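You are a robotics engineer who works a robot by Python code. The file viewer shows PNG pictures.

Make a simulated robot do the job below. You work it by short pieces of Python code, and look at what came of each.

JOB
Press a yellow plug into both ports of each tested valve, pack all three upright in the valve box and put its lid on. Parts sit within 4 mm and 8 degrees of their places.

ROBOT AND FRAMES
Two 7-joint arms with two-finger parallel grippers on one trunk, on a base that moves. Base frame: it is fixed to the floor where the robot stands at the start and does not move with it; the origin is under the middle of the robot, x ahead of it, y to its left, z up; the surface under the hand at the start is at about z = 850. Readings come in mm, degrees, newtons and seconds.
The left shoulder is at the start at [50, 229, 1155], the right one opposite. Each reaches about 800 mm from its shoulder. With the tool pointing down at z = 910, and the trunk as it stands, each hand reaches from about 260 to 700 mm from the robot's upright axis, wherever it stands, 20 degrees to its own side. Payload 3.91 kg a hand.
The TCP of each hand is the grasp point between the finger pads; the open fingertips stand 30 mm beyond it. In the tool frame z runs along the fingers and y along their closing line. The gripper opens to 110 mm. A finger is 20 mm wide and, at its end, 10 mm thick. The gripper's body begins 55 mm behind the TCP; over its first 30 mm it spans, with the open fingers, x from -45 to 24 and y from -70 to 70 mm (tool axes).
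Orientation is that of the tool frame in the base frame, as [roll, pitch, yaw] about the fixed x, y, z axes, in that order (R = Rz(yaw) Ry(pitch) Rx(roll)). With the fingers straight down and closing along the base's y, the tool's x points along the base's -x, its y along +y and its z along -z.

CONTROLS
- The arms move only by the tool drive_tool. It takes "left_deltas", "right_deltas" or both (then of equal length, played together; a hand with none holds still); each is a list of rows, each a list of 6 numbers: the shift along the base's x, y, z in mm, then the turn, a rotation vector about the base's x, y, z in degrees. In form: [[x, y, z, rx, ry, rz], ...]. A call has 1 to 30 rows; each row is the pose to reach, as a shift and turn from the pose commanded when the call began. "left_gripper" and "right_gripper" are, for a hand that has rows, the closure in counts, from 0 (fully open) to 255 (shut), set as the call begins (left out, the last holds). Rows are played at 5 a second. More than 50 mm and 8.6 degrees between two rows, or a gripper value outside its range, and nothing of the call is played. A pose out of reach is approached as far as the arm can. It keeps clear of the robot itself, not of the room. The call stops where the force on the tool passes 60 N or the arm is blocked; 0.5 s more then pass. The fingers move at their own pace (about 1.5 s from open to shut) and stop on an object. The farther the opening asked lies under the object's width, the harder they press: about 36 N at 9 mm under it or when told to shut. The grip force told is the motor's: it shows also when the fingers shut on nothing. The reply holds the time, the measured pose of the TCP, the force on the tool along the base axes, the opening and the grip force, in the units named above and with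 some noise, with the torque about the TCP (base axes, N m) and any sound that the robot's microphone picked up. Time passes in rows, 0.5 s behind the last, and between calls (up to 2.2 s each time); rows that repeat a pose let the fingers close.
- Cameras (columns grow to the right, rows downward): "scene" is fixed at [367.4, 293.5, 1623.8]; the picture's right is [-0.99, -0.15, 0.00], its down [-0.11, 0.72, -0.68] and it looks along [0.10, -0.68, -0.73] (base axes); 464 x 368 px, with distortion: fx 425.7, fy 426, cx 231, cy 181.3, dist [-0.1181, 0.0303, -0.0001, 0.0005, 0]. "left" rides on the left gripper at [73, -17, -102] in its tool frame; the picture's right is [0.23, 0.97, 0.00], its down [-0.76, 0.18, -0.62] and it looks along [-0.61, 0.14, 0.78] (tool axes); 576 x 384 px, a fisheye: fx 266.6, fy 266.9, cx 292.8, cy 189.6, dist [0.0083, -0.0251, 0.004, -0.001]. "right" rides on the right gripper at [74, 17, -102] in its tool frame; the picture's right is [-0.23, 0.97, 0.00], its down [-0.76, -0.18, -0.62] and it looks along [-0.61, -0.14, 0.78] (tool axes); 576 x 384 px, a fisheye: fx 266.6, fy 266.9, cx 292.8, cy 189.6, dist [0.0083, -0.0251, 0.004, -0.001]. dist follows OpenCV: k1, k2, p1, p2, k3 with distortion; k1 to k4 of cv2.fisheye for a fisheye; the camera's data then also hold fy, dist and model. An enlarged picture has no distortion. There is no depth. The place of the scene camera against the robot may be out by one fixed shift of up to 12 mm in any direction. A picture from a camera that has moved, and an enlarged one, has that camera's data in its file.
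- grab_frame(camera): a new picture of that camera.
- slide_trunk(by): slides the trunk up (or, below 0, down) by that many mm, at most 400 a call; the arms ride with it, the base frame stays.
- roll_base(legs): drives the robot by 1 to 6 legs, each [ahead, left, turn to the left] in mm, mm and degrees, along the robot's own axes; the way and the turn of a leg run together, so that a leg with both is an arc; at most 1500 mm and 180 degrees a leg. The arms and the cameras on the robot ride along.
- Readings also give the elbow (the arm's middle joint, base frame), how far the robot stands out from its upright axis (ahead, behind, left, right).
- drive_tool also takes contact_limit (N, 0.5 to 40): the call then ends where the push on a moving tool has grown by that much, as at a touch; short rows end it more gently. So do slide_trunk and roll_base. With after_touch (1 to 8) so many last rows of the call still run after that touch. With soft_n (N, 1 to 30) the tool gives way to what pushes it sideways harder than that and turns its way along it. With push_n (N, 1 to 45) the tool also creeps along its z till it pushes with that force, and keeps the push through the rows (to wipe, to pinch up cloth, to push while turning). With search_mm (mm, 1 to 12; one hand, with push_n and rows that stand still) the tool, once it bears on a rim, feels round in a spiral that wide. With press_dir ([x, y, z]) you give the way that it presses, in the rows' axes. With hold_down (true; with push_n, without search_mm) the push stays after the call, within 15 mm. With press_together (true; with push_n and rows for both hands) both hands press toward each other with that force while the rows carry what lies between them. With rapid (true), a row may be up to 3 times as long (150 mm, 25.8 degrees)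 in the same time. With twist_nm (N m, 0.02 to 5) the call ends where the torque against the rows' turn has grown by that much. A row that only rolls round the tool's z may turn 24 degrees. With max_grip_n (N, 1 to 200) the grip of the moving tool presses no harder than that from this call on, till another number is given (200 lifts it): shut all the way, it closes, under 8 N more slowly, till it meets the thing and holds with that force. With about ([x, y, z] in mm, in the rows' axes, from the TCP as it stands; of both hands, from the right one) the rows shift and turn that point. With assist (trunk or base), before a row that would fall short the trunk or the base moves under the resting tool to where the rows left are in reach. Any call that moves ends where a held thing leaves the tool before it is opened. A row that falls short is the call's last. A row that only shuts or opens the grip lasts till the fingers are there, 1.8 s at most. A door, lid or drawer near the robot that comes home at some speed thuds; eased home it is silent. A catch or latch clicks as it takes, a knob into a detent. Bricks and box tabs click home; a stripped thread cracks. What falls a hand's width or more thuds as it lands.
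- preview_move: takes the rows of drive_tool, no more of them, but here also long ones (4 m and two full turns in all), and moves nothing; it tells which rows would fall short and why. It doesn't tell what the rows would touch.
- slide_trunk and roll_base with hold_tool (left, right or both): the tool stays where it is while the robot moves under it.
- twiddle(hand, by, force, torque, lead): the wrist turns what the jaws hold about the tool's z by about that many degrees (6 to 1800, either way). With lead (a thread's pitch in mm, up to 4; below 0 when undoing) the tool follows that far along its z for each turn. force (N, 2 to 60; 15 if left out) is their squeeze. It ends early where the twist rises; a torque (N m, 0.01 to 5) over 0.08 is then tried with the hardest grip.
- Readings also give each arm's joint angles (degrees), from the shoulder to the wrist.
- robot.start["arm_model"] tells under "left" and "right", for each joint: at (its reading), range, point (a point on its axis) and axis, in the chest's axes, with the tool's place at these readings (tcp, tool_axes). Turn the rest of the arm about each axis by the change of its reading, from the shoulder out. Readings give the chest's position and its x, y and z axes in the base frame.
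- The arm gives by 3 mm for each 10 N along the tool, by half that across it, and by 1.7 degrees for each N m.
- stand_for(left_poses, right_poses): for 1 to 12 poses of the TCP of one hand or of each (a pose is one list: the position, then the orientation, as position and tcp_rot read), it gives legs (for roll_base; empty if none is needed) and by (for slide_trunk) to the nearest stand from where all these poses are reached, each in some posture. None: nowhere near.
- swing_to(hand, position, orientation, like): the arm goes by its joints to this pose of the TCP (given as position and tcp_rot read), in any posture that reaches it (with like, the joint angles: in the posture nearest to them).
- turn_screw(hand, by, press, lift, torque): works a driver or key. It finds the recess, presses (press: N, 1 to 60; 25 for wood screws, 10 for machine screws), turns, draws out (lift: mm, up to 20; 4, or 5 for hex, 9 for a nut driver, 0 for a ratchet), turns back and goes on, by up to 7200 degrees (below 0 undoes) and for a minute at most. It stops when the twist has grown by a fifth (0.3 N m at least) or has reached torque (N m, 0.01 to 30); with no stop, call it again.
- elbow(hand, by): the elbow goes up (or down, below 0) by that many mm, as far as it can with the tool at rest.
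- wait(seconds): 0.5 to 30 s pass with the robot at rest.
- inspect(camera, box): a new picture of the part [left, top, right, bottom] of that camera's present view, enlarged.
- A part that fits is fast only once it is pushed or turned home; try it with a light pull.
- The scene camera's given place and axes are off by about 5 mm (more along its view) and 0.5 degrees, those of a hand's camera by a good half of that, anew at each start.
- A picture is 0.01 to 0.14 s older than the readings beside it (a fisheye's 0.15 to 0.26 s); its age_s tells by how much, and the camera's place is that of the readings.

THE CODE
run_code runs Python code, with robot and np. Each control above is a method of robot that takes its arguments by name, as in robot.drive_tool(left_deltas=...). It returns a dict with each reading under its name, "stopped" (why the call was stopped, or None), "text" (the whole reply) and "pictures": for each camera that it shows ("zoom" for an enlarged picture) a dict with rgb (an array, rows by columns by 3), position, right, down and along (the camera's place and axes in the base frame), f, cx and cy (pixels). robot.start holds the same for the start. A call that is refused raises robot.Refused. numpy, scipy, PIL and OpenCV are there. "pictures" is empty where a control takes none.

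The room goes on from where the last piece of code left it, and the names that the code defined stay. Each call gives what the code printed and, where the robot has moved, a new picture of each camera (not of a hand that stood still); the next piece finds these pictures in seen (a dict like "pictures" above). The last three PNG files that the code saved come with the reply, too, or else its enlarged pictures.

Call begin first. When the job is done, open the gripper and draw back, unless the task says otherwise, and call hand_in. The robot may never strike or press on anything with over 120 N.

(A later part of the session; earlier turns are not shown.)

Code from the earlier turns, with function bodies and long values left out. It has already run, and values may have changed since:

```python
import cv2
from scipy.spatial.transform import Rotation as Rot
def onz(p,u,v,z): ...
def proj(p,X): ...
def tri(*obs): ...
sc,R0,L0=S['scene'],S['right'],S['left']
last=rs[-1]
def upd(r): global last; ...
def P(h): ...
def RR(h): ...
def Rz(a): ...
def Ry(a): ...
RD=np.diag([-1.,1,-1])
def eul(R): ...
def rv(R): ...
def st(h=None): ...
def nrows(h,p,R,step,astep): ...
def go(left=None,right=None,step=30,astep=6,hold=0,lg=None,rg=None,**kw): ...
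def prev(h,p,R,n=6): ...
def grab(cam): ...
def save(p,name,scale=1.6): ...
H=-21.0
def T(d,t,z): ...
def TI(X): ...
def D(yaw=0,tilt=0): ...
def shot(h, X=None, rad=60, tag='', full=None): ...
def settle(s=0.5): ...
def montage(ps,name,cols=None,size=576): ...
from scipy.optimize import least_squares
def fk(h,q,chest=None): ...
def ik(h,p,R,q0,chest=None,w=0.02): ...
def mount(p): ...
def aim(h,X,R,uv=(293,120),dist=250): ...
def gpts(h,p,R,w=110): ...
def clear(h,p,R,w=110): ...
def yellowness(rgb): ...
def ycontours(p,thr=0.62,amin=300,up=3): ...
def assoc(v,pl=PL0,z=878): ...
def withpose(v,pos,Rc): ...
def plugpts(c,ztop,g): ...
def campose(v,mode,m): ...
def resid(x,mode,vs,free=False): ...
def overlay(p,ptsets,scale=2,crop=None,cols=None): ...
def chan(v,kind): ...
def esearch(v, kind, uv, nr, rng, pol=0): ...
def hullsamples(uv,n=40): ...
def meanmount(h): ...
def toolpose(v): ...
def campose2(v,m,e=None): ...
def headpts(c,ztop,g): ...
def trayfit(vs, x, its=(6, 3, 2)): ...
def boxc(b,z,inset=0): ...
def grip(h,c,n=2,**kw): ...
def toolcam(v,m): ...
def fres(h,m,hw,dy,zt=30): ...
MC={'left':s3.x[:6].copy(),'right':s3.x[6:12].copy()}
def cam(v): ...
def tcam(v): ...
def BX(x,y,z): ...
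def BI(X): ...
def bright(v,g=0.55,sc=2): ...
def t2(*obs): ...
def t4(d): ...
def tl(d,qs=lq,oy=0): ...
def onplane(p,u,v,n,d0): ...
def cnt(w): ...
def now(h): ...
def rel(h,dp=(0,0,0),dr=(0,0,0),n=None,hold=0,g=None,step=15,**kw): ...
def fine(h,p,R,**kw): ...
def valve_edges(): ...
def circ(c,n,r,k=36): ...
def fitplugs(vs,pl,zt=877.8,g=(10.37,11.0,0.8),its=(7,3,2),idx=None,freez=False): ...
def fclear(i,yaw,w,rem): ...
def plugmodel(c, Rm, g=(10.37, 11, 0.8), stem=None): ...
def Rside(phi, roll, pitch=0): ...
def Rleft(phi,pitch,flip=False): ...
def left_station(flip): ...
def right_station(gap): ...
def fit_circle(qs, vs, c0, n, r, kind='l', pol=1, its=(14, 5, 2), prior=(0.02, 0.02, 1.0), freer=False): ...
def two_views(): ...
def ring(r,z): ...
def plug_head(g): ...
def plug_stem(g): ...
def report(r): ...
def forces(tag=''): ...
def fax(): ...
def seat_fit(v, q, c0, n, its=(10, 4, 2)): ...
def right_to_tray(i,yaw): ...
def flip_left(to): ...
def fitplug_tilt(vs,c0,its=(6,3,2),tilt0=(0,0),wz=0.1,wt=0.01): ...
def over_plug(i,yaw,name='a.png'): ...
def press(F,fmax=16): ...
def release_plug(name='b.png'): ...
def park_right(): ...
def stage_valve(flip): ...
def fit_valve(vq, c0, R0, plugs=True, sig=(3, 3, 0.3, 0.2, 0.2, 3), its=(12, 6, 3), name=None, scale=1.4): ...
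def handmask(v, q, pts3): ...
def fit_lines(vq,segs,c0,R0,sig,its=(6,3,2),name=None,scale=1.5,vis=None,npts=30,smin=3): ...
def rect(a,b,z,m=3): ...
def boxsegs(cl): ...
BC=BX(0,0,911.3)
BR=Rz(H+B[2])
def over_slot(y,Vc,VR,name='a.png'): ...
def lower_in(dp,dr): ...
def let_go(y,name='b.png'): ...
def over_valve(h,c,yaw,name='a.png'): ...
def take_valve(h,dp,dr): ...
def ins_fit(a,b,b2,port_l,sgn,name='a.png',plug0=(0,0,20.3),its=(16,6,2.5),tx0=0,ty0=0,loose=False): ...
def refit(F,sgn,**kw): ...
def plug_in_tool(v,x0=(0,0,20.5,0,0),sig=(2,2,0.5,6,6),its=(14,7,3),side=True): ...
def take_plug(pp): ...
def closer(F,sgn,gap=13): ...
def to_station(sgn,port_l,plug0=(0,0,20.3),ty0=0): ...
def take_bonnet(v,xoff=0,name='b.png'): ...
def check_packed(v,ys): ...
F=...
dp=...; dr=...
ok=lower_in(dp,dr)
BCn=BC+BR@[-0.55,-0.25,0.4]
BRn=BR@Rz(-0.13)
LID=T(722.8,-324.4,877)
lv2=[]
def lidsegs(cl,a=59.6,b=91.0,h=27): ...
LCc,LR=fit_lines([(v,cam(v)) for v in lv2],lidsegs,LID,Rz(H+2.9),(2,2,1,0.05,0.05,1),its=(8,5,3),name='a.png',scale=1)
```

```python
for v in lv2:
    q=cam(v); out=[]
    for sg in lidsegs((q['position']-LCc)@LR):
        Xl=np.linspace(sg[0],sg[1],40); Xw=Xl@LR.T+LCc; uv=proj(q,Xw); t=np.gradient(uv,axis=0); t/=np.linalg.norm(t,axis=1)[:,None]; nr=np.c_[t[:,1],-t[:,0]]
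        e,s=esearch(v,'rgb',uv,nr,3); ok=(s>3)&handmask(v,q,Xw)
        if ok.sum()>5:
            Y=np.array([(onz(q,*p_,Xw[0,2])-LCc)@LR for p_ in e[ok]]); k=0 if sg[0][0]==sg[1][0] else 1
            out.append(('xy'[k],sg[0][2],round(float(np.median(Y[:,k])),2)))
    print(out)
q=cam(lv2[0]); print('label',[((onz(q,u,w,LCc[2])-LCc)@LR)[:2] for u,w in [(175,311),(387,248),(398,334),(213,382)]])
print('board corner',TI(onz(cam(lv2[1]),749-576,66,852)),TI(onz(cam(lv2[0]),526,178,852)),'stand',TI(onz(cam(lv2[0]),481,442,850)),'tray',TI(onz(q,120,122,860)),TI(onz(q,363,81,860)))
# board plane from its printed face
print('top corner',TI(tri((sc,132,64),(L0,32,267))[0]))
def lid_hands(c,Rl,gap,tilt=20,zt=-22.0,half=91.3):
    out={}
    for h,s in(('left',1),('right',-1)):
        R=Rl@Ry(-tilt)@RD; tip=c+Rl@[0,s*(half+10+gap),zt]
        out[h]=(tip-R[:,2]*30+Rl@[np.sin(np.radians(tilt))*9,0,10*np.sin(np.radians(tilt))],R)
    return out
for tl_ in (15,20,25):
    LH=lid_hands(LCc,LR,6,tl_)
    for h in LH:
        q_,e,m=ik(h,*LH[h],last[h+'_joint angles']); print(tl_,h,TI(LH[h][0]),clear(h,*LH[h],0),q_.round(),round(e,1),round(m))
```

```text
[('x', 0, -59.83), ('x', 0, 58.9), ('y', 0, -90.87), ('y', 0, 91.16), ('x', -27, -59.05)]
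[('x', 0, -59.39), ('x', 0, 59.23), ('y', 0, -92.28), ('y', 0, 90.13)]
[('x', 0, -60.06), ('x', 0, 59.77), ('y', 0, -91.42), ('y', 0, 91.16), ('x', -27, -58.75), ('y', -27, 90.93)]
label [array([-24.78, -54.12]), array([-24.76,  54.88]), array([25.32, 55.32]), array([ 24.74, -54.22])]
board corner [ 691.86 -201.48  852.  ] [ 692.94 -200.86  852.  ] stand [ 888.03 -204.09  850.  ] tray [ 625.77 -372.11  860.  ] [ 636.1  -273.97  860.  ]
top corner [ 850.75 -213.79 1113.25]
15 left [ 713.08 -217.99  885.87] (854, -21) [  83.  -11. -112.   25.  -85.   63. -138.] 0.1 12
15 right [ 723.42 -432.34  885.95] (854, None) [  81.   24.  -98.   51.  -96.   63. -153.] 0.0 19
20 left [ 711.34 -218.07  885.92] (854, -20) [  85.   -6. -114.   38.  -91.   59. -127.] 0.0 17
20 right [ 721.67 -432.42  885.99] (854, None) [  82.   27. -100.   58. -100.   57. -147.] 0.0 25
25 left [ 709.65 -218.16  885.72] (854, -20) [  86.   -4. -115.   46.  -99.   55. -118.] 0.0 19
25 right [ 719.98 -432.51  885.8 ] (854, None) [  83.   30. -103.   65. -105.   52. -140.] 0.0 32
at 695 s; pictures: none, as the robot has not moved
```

```python
Rd=LR@Ry(-15)@RD
tipc=LCc+LR@[-8,0,0]; pd_=tipc-Rd[:,2]*30+[0,0,2.6]
go(right=(pd_+[0,0,60],Rd),rg=cnt(80)); settle(); fine('right',pd_+[0,0,6],Rd); settle(); st('right')
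r=rel('right',[0,0,-10],n=10,contact_limit=2); settle(); st('right')
print(r['stopped'])
if r['stopped']:
    d=Rz(H)@[-8,-30,0]
    r=rel('right',d,n=12,hold=2,push_n=4,press_dir=[0,0,-1]); st('right')
    rel('right',[0,0,25],n=4); 
    p=aim('right',LCc+d,D(0,15),(293,100),250); go(right=(p,D(0,15)),rg=0); settle(0.7)
    v=shot('right',LCc+d,125,'lid'); save(bright(v,.7,1.5),'a.png',1)
```

```text
!! right off by 2.2 mm 0.3 deg
  fine right [  1.17   0.01 -52.63] [-0.22 -0.04  0.11]
right [ 545.3 -558.6  911.2] [-179.7   15.1  161.7] F [0.16, -0.17, -0.49] w 79.9 g 0.0 q [84.2, 14.7, -98.6, 55.0, -99.1, 67.0, -139.2]
  >> stopped in row 9 (right hand): the force on the tool changed by as much as was asked; the commanded pose now lies on the row's line, as far along as the tool got
right [ 545.  -558.2  907.8] [-179.7   15.1  161.7] F [0.13, 0.21, 0.25] w 79.9 g 0.1 q [83.8, 14.5, -98.7, 54.7, -99.2, 66.6, -139.2]
stopped in row 9 (right hand): the force on the tool changed by as much as was asked; the commanded pose now lies on the row's line, as far along as the tool got
right [ 526.7 -584.3  907.4] [-179.8   15.1  161.7] F [0.74, 1.27, 2.98] w 80.0 g 0.9 q [84.1, 20.3, -98.9, 60.4, -99.6, 66.1, -139.1]
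at 709 s; pictures: scene, right, a.png
```

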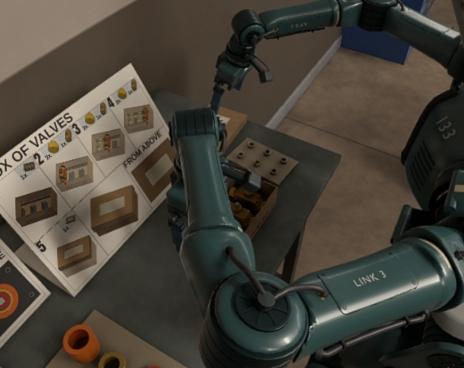

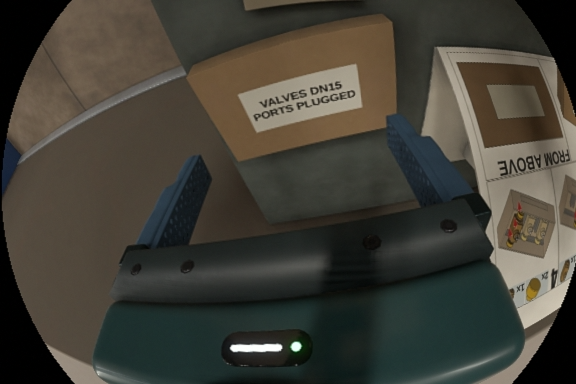

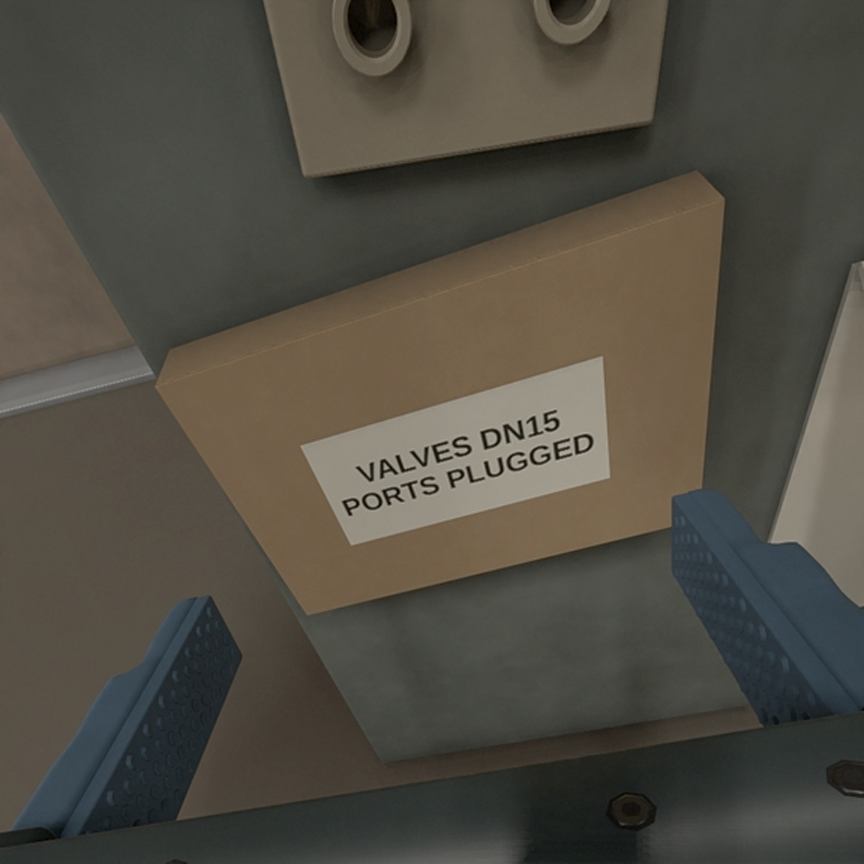

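```python
def lidsegs(cl,a=59.4,b=91.2,h=26.5):
    S=rect(a,b,0)
    for sg,vis_ in zip(rect(a,b,-h),[cl[0]<-a-8,cl[0]>a+8,cl[1]<-b-8,cl[1]>b+8]):
        if vis_: S.append(sg)
    return S
LCc,LR=fit_lines([(v,cam(v))],lidsegs,LCc+d,LR,(3,3,0.3,0.05,0.05,2),its=(14,8,4,2),name='b.png',scale=1); print(TI(LCc),eul(LR)[2]-H)
def clear2(h,p,R,w=0):
    G=TI(gpts(h,p,R,w)); n=np.array([-263,0,158.]); n/=np.linalg.norm(n)
    return round(min([(g-np.array([692,0,850]))@n for g in G if g[1]>-218]+[999]))
LH=lid_hands(LCc,LR,6,22)
print(TI(LH['left'][0]),clear2('left',*LH['left']),TI(LH['right'][0]))
go(right=(LH['right'][0]+[0,0,90],LH['right'][1]),rg=255,max_grip_n=200)
go(left=(T(540,-100,1030),D(0,15)),lg=255,max_grip_n=200)
r=upd(robot.roll_base(legs=[[0,-40,0]],hold_tool='both')); report(r); print(TI(np.r_[last['robot x, y, heading'][:2],0]),last['robot x, y, heading'])
go(left=(T(620,-245,1000),LH['left'][1])); go(left=(LH['left'][0]+[0,0,70],LH['left'][1]),right=(LH['right'][0]+[0,0,70],LH['right'][1]),step=20); settle(); st()
```

```text
line fit [ 2.67  0.02 -0.2  -0.    0.    0.38] med 0.76 67
[ 718.35 -354.76  876.15] 3.139635929807195
[ 704.61 -248.05  885.67] 28 [ 716.37 -462.33  885.75]
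[  67.7  -251.44    0.  ] [-26.9, -259.0, -21.0]
left [ 569.6 -483.8  954.7] [180.   22.4 162.2] F [0.41, -0.23, -0.06] w 0.0 g 27.8 q [91.7, 1.0, -107.5, 52.8, -97.7, 65.0, -119.9]
right [ 504.1 -688.1  956.9] [179.8  22.1 162. ] F [0.07, 0.1, -0.27] w 0.1 g 25.1 q [87.5, 30.8, -96.6, 67.2, -102.2, 63.8, -142.7]
at 717 s; pictures: scene, right, left, b.png
```

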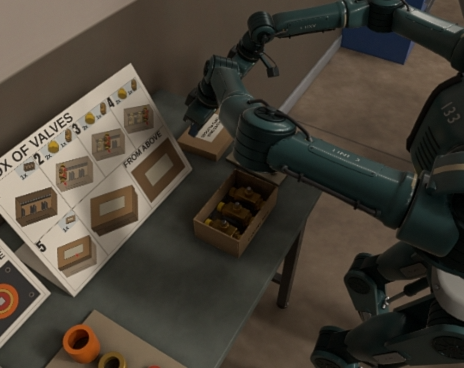

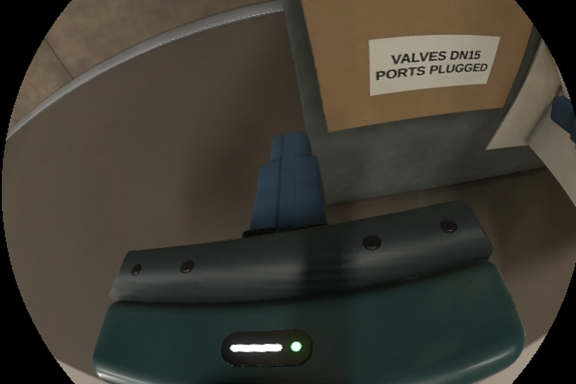

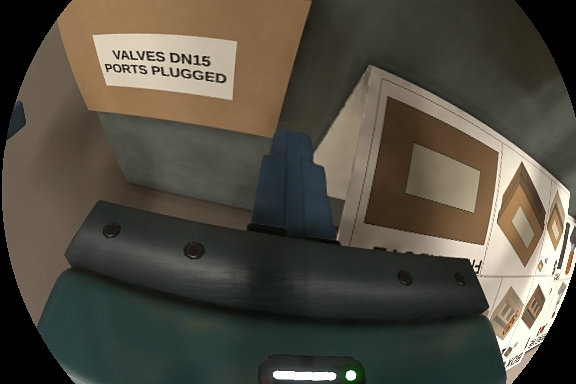

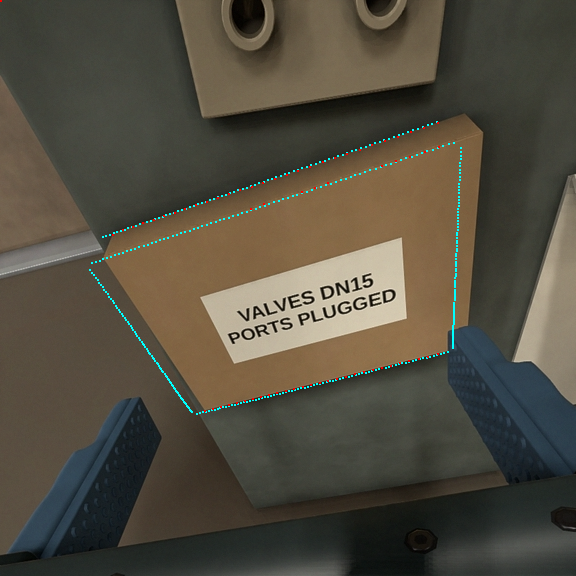

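```python
def lidsegs(cl,a=59.4,b=91.2,h=26.5):
    S=rect(a,b,0)+rect(24.9,54.6,0)
    for sg,vis_ in zip(rect(a,b,-h),[cl[0]<-a-8,cl[0]>a+8,cl[1]<-b-8,cl[1]>b+8]):
        if vis_: S.append(sg)
    return S
LCc,LR=fit_lines([(v,cam(v))],lidsegs,LCc+LR@[0,8,0],LR,(3,3,0.3,0.05,0.05,2),its=(10,6,4,2),name='b.png',scale=1); print(TI(LCc),eul(LR)[2]-H)
def lidshots():
    out=[]
    for h,box in (('left',[60,0,340,200]),('right',[250,0,530,200])):
        r=upd(robot.inspect(camera=h,box=box)); p=dict(r['pictures']['zoom']); p.update(hand=h,tp=P(h),tR=RR(h),tag='lid'); out.append(p)
    return out
ls=lidshots()
c2,R2=fit_lines([(s_,cam(s_)) for s_ in ls],lidsegs,LCc,LR,(3,3,0.5,0.05,0.05,2),its=(8,4,2),name='a.png',scale=1.3); print(TI(c2),eul(R2)[2]-H)
LCc,LR=c2,R2
LH=lid_hands(LCc,LR,5,22); print(TI(LH['left'][0]),clear2('left',*LH['left']),TI(LH['right'][0]))
q=cam(ls[0]); f=shot('left'); print('board corner',TI(onz(cam(f),370,66,852)))
```

```text
line fit [ 0.13  1.39 -0.31  0.   -0.   -0.14] med 0.47 239
[ 717.96 -345.38  875.84] 2.9961985137693006
  line fit [ 0.68 -0.7   0.24  0.    0.    0.15] med 0.47 486
[ 718.68 -346.04  876.08] 3.1500614374221207
[ 704.98 -240.33  885.6 ] 27 [ 716.67 -452.61  885.67]
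board corner [ 694.6  -201.55  852.  ]
at 717 s; pictures: b.png, a.png
```

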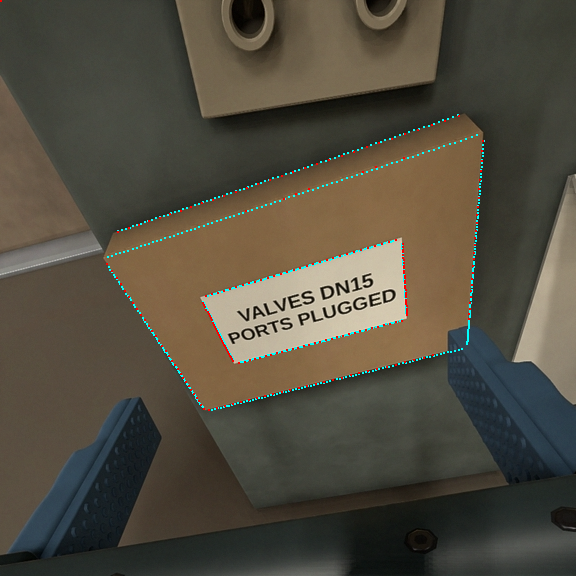

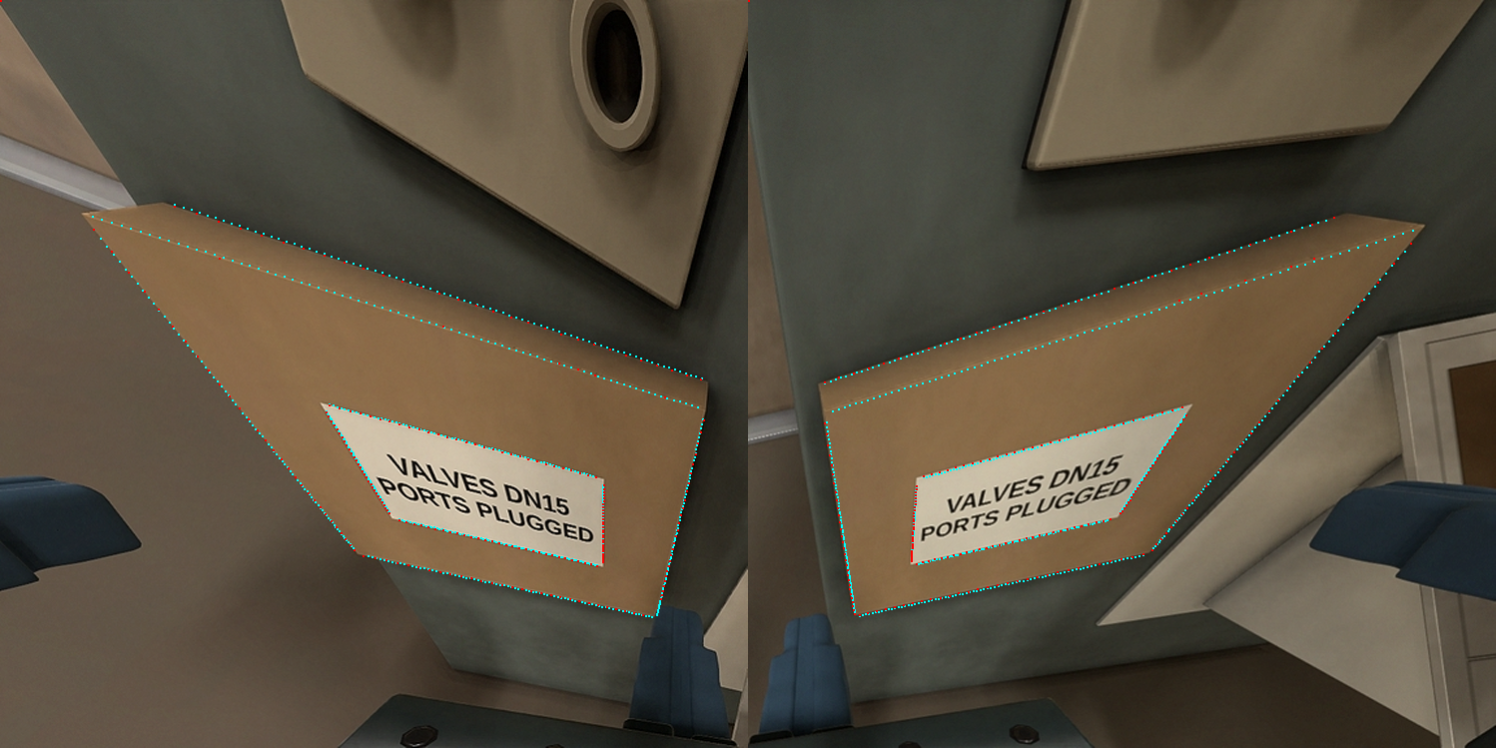

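```python
def both(dl,dr_,n=4,hold=0,**kw):
    L=[list(map(float,np.array(dl)*s)) for s in np.arange(1,n+1)/n]; R=[list(map(float,np.array(dr_)*s)) for s in np.arange(1,n+1)/n]
    r=upd(robot.drive_tool(left_deltas=L+[L[-1]]*hold,right_deltas=R+[R[-1]]*hold,**kw)); report(r); return r
def fine2(LH,off=(0,0,0),**kw):
    d={}
    for h in LH:
        p0,R0=now(h); d[h]=np.r_[LH[h][0]+off-p0,rv(LH[h][1]@R0.T)]
    print('  fine2',d['left'],d['right']); return both(d['left'],d['right'],**kw)
fine2(LH,(0,0,32),n=5,hold=2); settle()
r=fine2(LH,(0,0,0),n=8,hold=2,contact_limit=3); settle(); st()
for h in LH: print(h,(now(h)[0]-LH[h][0])@LR)
ls=lidshots(); c2,R2=fit_lines([(s_,cam(s_)) for s_ in ls],lidsegs,LCc,LR,(3,3,0.5,0.05,0.05,2),its=(8,4,2),name='a.png',scale=1.3); print(TI(c2),eul(R2)[2]-H)
```

```text
fine2 [  2.83   7.45 -37.33   0.03   0.39  -0.09] [  2.06   8.43 -39.19  -0.09   0.17   0.15]
  fine2 [ -0.08   0.43 -32.05  -0.01  -0.12  -0.15] [  0.6    0.11 -31.03  -0.01  -0.12  -0.16]
left [ 570.1 -476.4  885.6] [-179.9   21.9  162.3] F [-0.04, 0.0, 0.08] w 0.0 g 27.6 q [84.7, 0.0, -109.9, 48.6, -100.5, 59.0, -120.2]
right [ 505.5 -677.8  885.7] [-180.    21.9  162.3] F [-0.09, 0.26, -0.16] w 0.1 g 25.6 q [80.8, 27.8, -98.5, 63.0, -105.5, 57.1, -141.6]
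left [-1.52 -0.38 -0.04]
right [-1.34  0.52 -0.09]
  line fit [-0.59  0.2  -0.54 -0.    0.02  0.02] med 0.44 422
[ 718.08 -345.88  875.54] 3.1685719513610806
at 722 s; pictures: scene, right, left, a.png
```

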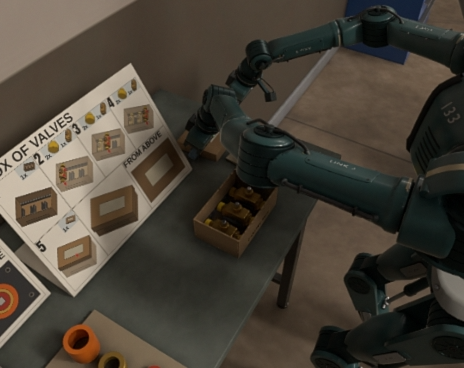

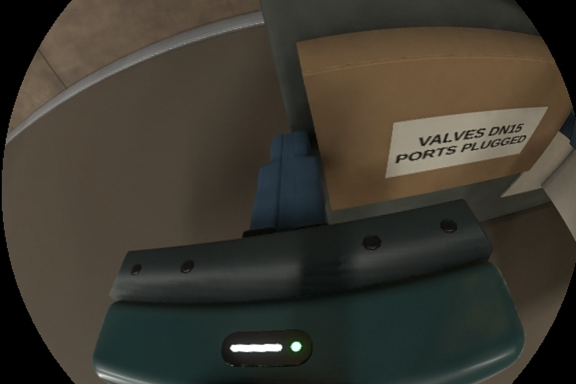

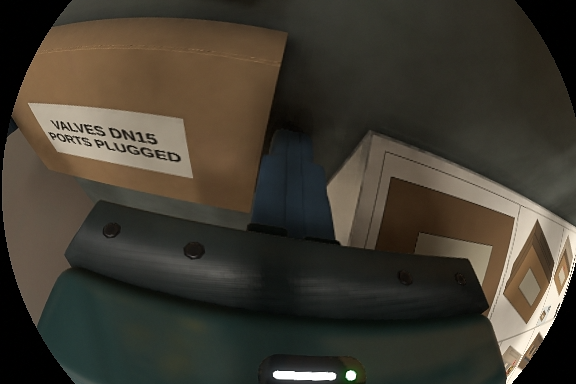

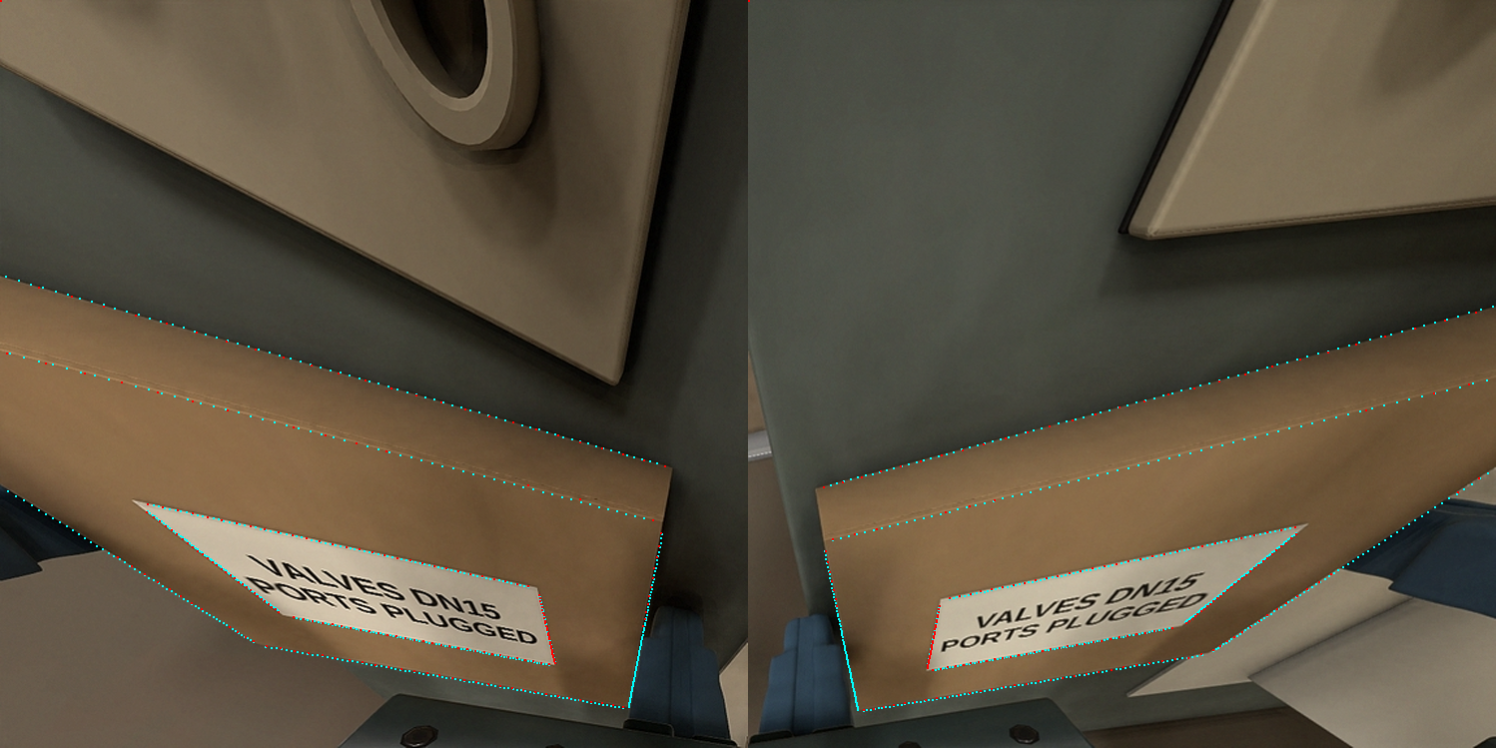

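```python
LCc,LR=c2,R2
both(np.r_[LR@[0.8,-3,0],0,0,0],np.r_[LR@[0.8,3,0],0,0,0],n=3,hold=3); st()
def carry(dp=(0,0,0),dr=(0,0,0),n=4,hold=3,mid=None,f=8,**kw):
    mid=(P('left')+P('right'))/2 if mid is None else mid
    d=np.r_[dp,dr]
    r=both(d,d,n=n,hold=hold,press_together=True,push_n=f,about=list(map(float,mid-P('right'))),**kw)
    print('   FL',np.array(last.get('left_mean force',last['left_wrist_force']))@Rz(H),'FR',np.array(last.get('right_mean force',last['right_wrist_force']))@Rz(H),'apart',round(np.linalg.norm(P('left')-P('right')),1),'L',TI(P('left')),'R',TI(P('right')))
    return r
r=carry(n=4,hold=6); print(r['text'])
```

```text
left [ 571.6 -480.6  886.4] [-179.9   21.9  162.3] F [0.23, 0.24, -0.15] w 0.0 g 27.6 q [84.4, -0.9, -109.8, 47.3, -100.2, 59.1, -120.7]
right [ 508.2 -676.8  887.4] [-180.    21.9  162.3] F [0.09, -0.08, 0.03] w 0.1 g 25.7 q [80.7, 27.1, -98.4, 62.2, -105.4, 57.1, -141.8]
   FL [-0.12  6.87  0.86] FR [ 0.47 -6.73  0.34] apart 199.8 L [ 706.88 -246.77  886.2 ] R [ 716.33 -446.34  886.5 ]
t: 725.0
left_position: [571.5, -483.7, 886.2]
left_tcp_rot: [179.5, 22.2, 162.3]
left_wrist_force: [3.1, 7.4, 0.8]
left_mean force: [2.35, 6.46, 0.86]
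left_wrist_torque: [0.09, 0.0, 0.0]
left_width: 0.0
left_grasp_force: 27.4
left_joint angles: [84.3, -2.0, -109.8, 45.7, -100.4, 59.5, -120.9]
left_elbow: [377.4, -204.0, 1148.3]
right_position: [508.8, -673.4, 886.5]
right_tcp_rot: [-179.4, 21.9, 162.2]
right_wrist_force: [-2.6, -8.1, 1.5]
right_mean force: [-1.97, -6.45, 0.34]
right_wrist_torque: [-0.14, 0.03, -0.04]
right_width: 0.1
right_grasp_force: 25.6
right_joint angles: [80.9, 26.4, -98.6, 62.0, -106.0, 57.6, -140.8]
right_elbow: [158.9, -705.7, 1141.3]
left joints allow a turn about the tool's z of: [50.0, -300.0]
right joints allow a turn about the tool's z of: [340.0, -30.0]
trunk travel left (down, up): [-409.0, 94.0]
robot x, y, heading: [-27.0, -259.1, -21.0]
stands out: [669.0, 295.0, 295.0, 416.0]
chest position: [-26.2, -260.7, 1188.7]
chest axes: [[0.9329, -0.3601, 0.0001], [0.3601, 0.9329, 0.0], [-0.0001, 0.0001, 1.0]]
at 725 s; pictures: scene, right, left
```

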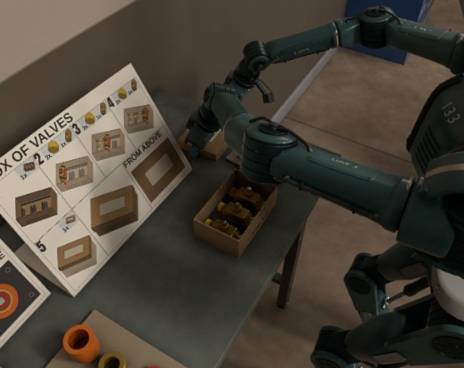

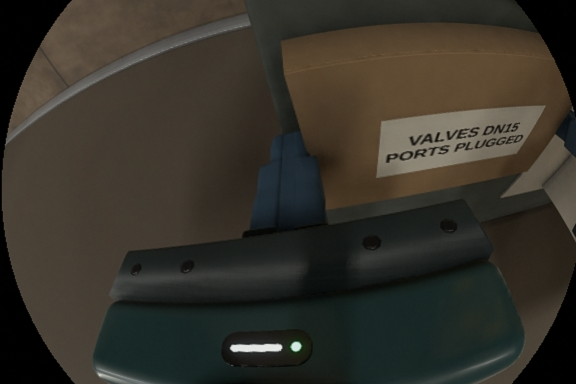

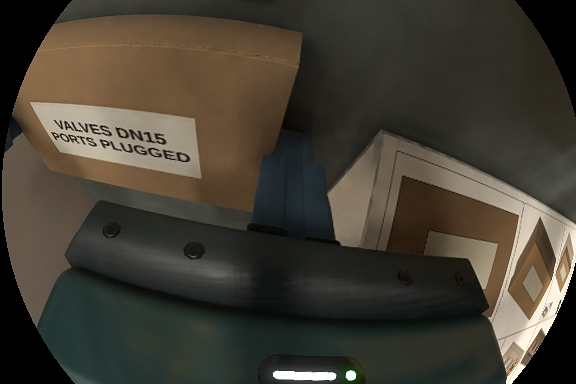

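```python
r=carry([0,0,12],n=6,hold=3); settle(0.8); st()
ls=lidshots(); c3,R3=fit_lines([(s_,cam(s_)) for s_ in ls],lidsegs,LCc+[0,0,12],LR,(3,3,3,1,3,1),its=(14,8,4,2),name='a.png',scale=1.3); print(TI(c3),rv(R3@LR.T)@LR)
```

```text
FL [-0.34  7.49 -0.07] FR [ 0.43 -7.85 -0.13] apart 199.8 L [ 705.63 -247.14  897.4 ] R [ 715.81 -446.64  896.8 ]
left [ 570.2 -483.6  897.4] [179.5  22.1 162.3] F [2.35, 7.33, -0.09] w 0.0 g 27.6 q [85.5, -1.4, -109.5, 47.2, -100.0, 60.5, -120.6]
right [ 508.2 -673.5  896.8] [-179.5   21.8  162.1] F [-1.96, -7.53, -0.4] w 0.1 g 26.0 q [81.9, 26.9, -98.3, 63.0, -105.6, 58.7, -140.8]
  line fit [-0.82 -0.62 -0.7  -0.05  0.55 -0.57] med 0.59 404
[ 717.29 -346.54  886.83] [-0.05  0.55 -0.57]
at 728 s; pictures: scene, right, left, a.png
```

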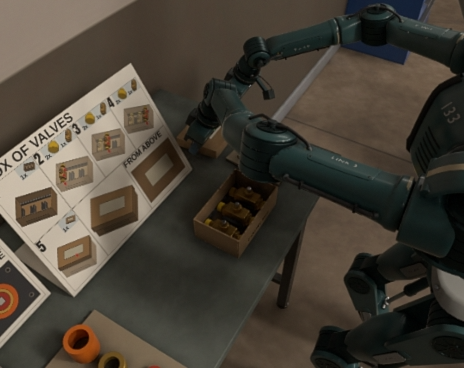

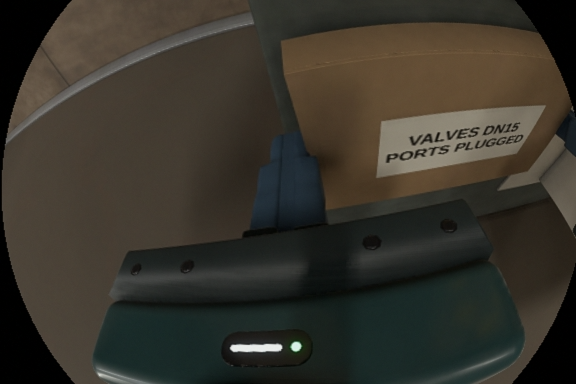

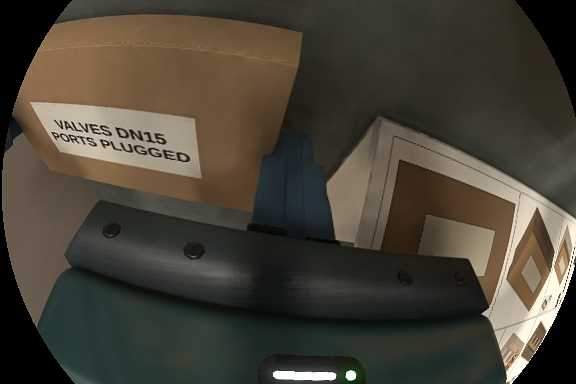

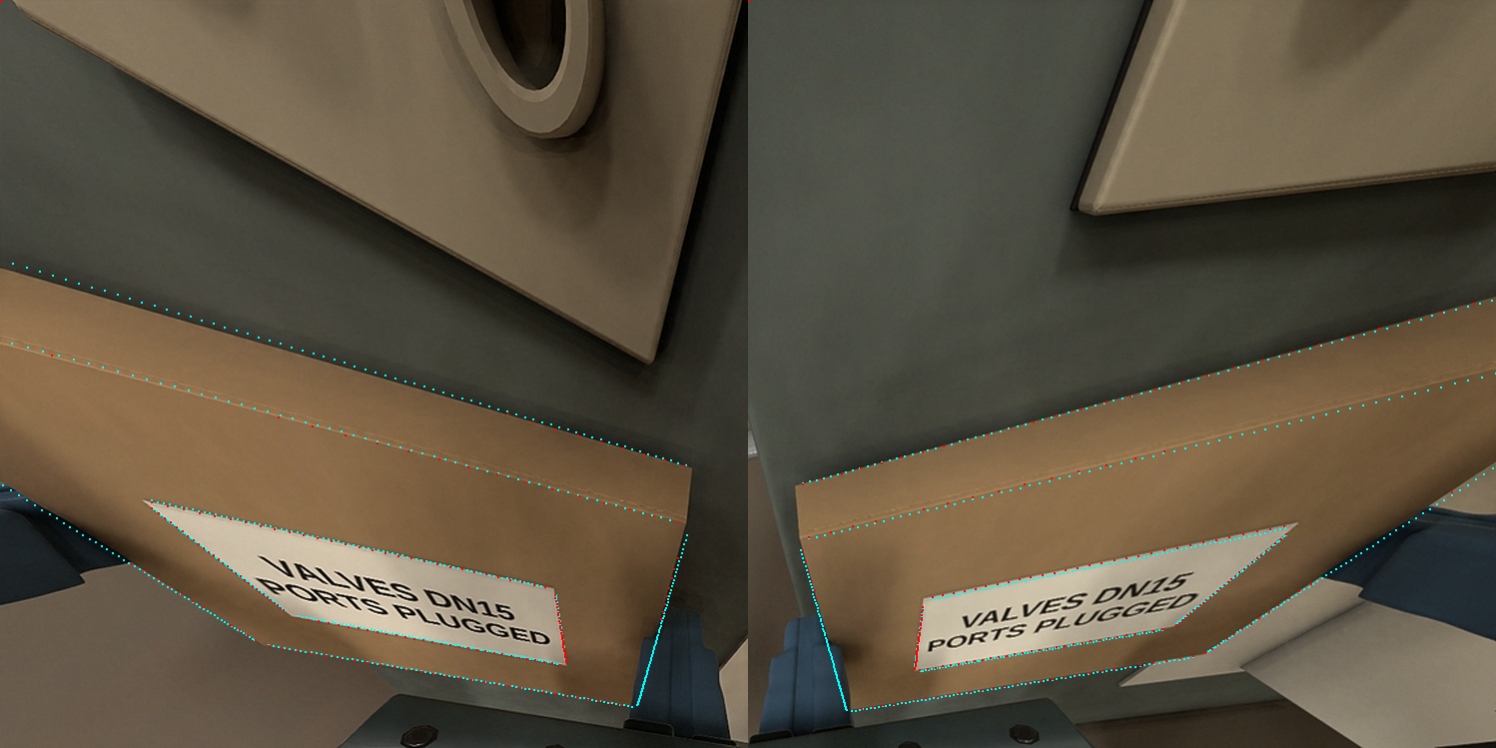

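```python
r=carry([0,0,82],n=14,hold=2)
r=carry(Rz(H)@[-115,25,0],[0,0,-1.5],n=18,hold=2)
cm=c3+[0,0,82]+Rz(H)@[-115,25,0]
d=np.r_[BCn[:2],cm[2]]-cm; print(d@Rz(H))
yawnow=eul(R3)[2]-1.5; dy=eul(BRn)[2]-yawnow; print(dy)
r=carry(d,[0,0,dy],n=27,hold=3); settle(0.8); st()
ls=lidshots(); montage([bright(s_,.7,1.3) for s_ in ls],'a.png',2,748)
```

```text
FL [-0.56  7.7  -0.1 ] FR [ 0.47 -8.06  0.  ] apart 200.4 L [ 706.96 -245.56  980.4 ] R [ 717.47 -445.68  978.9 ]
   FL [-0.41  8.16 -0.17] FR [-0.18 -8.12 -0.11] apart 199.9 L [ 593.52 -221.84  979.4 ] R [ 601.2  -421.55  979.6 ]
[-85.9  202.74   0.  ]
-2.049706287337198
   FL [-0.08  6.88 -0.27] FR [-0.09 -6.65 -0.18] apart 201.7 L [510.16 -17.22 979.2 ] R [ 510.58 -218.97  980.1 ]
left [ 470.1 -199.   979.3] [179.6  22.2 159.1] F [2.5, 6.87, -0.12] w 0.0 g 27.7 q [105.5, 59.3, -115.0, 124.2, -111.6, 67.5, -109.7]
right [ 398.3 -387.4  979.8] [-179.4   21.7  158.7] F [-2.33, -6.78, -0.09] w 0.1 g 25.3 q [90.1, 9.6, -96.1, 101.1, -112.8, 85.7, -86.2]
at 743 s; pictures: scene, right, left, a.png
```

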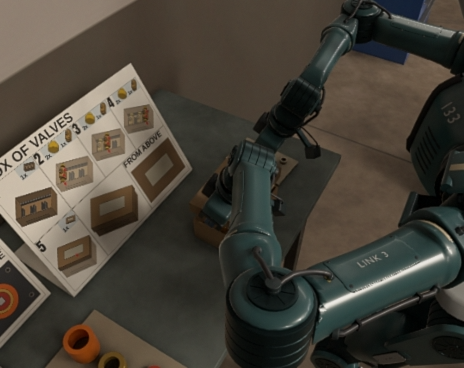

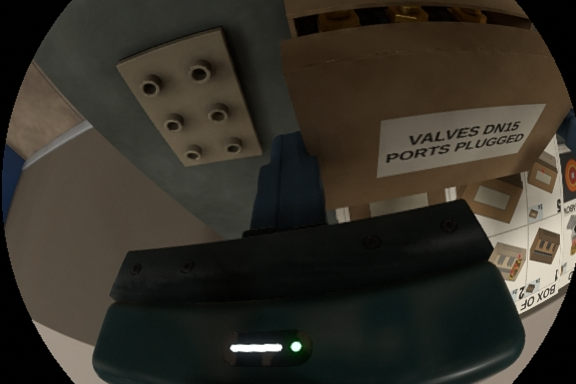

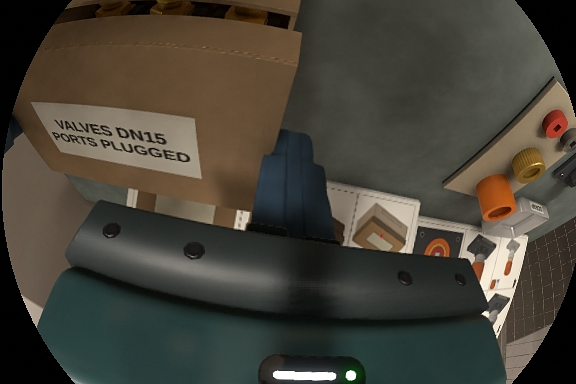

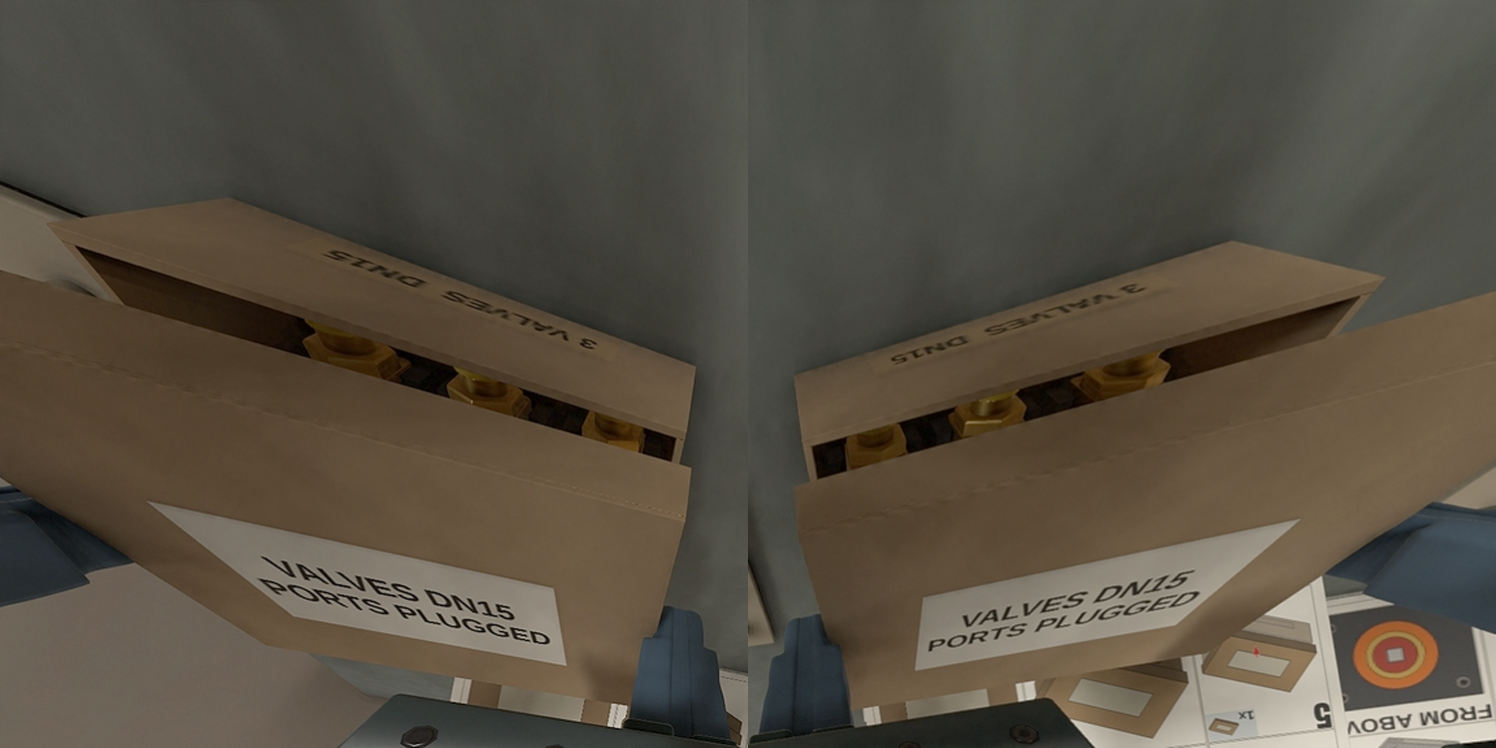

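```python
def lid_segs2(g):
    a,b,h,la,lb=g
    return rect(a,b,0)[1:]+rect(la,lb,0.1)+[([-a,-b+3,-h],[-a,b-3,-h]),([-a,b,-h+2],[-a,b,-2]),([-a,-b,-h+2],[-a,-b,-2])]
BSEG=[([-55.45,-85,-61.5],[-55.45,85,-61.5]),([-52.45,-82,0],[-52.45,82,0]),([-55.45,87.55,-59],[-55.45,87.55,-2]),([-55.45,-87.55,-59],[-55.45,-87.55,-2]),([-53,87.55,0],[-20,87.55,0]),([-53,-87.55,0],[-20,-87.55,0]),([-50,84.55,0],[-20,84.55,0]),([-50,-84.55,0],[-20,-84.55,0])]
LG=np.array([59.4,91.2,26.0,24.9,54.7])
def lid_vs_box(ls,x0,its=(10,5,2.5),freeg=False,name='a.png',sigl=(5,5,5,2,3,2)):
    # x: lid top centre in the box frame (origin: rim centre) and its turn
    y0=np.r_[x0,np.zeros(12),LG]; y=y0.copy(); sig=np.r_[sigl,[.6,.6,.6,.08,.08,.08]*2,[0.3,0.3,0.4,0.3,0.3] if freeg else [.01]*5]
    def build(y):
        R=BRn@Rot.from_rotvec(y[3:6],degrees=True).as_matrix(); c=BCn+BRn@y[:3]
        qs=[campose2(v,MC[v['hand']],y[6+6*j:12+6*j]) for j,v in enumerate(ls)]
        W=[np.linspace(*s_,24)@R.T+c for s_ in lid_segs2(y[18:])]+[np.linspace(*s_,24)@BRn.T+BCn for s_ in BSEG]
        return qs,W,c,R
    nl=len(lid_segs2(LG))
    for rng in its:
        qs,W,c,R=build(y); ob=[]; dbg=[[],[]]
        for j,(v,q) in enumerate(zip(ls,qs)):
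            hl=cv2.convexHull(proj(q,np.array([[sx*LG[0],sy*LG[1],z] for sx in(-1,1) for sy in(-1,1) for z in(0,-LG[2])])@R.T+c).astype(np.float32))
            for k,Xw in enumerate(W):
                uv=proj(q,Xw); t=np.gradient(uv,axis=0); t/=np.linalg.norm(t,axis=1)[:,None]; nr=np.c_[t[:,1],-t[:,0]]
                e,s=esearch(v,'rgb',uv,nr,rng); ok=(s>2)&handmask(v,q,Xw)
                if k>=nl: ok&=np.array([cv2.pointPolygonTest(hl,(float(u),float(w)),True)<-(rng+2) for u,w in uv])
                if ok.sum()>1: ob.append((j,k,ok,nr[ok],(e[ok]*nr[ok]).sum(1))); dbg[j].append(e[ok])
        def fu(y):
            qs,W,_,_=build(y); return np.concatenate([(proj(qs[j],W[k][ok])*nr).sum(1)-d for j,k,ok,nr,d in ob]+[(y-y0)/sig*2])
        nob=sum(len(o[4]) for o in ob)
        def loss(z):
            rho=np.array([z,np.ones_like(z),np.zeros_like(z)]); t=1+z[:nob]
            rho[0,:nob]=np.log(t); rho[1,:nob]=1/t; rho[2,:nob]=-1/t**2; return rho
        s=least_squares(fu,y,loss=loss,max_nfev=25,x_scale='jac'); y=s.x
    qs,W,c,R=build(y); Rl=BRn.T@R; bot=y[:3]+Rl@[0,0,-y[20]]
    print('lid top',y[:3],'turn',y[3:6],'lower edge centre',bot,'g',y[18:],'med',np.median(np.abs(s.fun[:nob])).round(2),nob); print('  cams',y[6:18])
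    if name: montage([overlay(v,[proj(q,np.vstack(W)),np.vstack(d)],1.4,cols=[(0,255,255),(255,0,0)]) for v,q,d in zip(ls,qs,dbg)],name,2,806)
    return y,bot
def lid_guess():
    m=(now('left')[0]+now('right')[0])/2; return m
off3=np.array([717.29,-346.54,886.83])-np.array([710.7,-346.9,897.1])
m=lid_guess(); x0=np.r_[(m+Rz(H)@off3-BCn)@BRn,0,0.5,0.5]; print(x0)
y,bot=lid_vs_box(ls,x0,its=(12,7,4,2.5),freeg=True)
```

```text
[ 0.66  0.84 57.41  0.    0.5   0.5 ]
lid top [ 0.75  0.31 57.49] turn [0.07 0.   0.94] lower edge centre [ 0.75  0.34 31.53] g [59.31 91.02 25.97 25.04 54.81] med 0.15 594
  cams [-0.4  -0.    0.05 -0.    0.02 -0.01  0.5  -0.03  0.32  0.    0.03  0.08]
at 743 s; pictures: a.png
```

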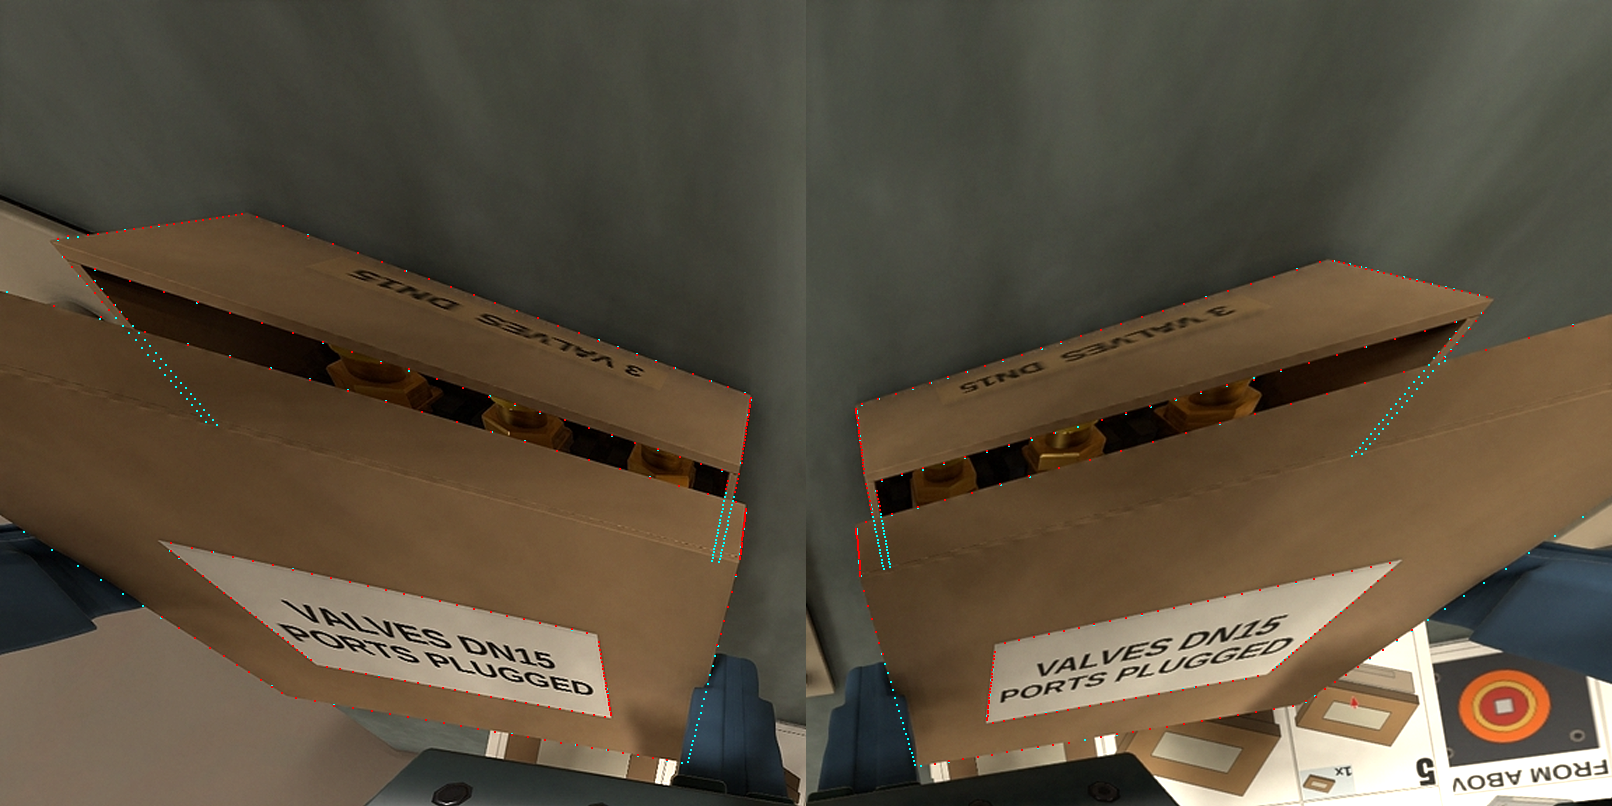

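```python
LG=y[18:].copy()
def lid_step(y,bot,gap,n=6,name='a.png'):
    dp=BRn@np.array([-bot[0],-bot[1],gap-bot[2]]); dr=BRn@(-y[3:6]*[1,0.7,1])
    carry(dp,dr,n=n,hold=3,mid=BCn+BRn@bot); settle(0.8)
    ls=lidshots(); return lid_vs_box(ls,np.r_[0,0,gap+26,0,0,0],its=(12,7,4,2.5),name=name)
y,bot=lid_step(y,bot,5,8)
```

```text
FL [0.44 7.47 0.1 ] FR [-0.14 -8.01 -0.12] apart 202.0 L [512.53 -17.27 953.1 ] R [ 508.44 -219.25  952.7 ]
lid top [-0.23  0.08 30.8 ] turn [-0.01  0.14 -0.08] lower edge centre [-0.3   0.07  4.83] g [59.31 91.02 25.97 25.04 54.81] med 0.13 455
  cams [-0.66 -0.5  -0.29 -0.01  0.    0.01 -0.66 -0.41  0.02 -0.    0.04  0.05]
at 746 s; pictures: scene, right, left, a.png
```

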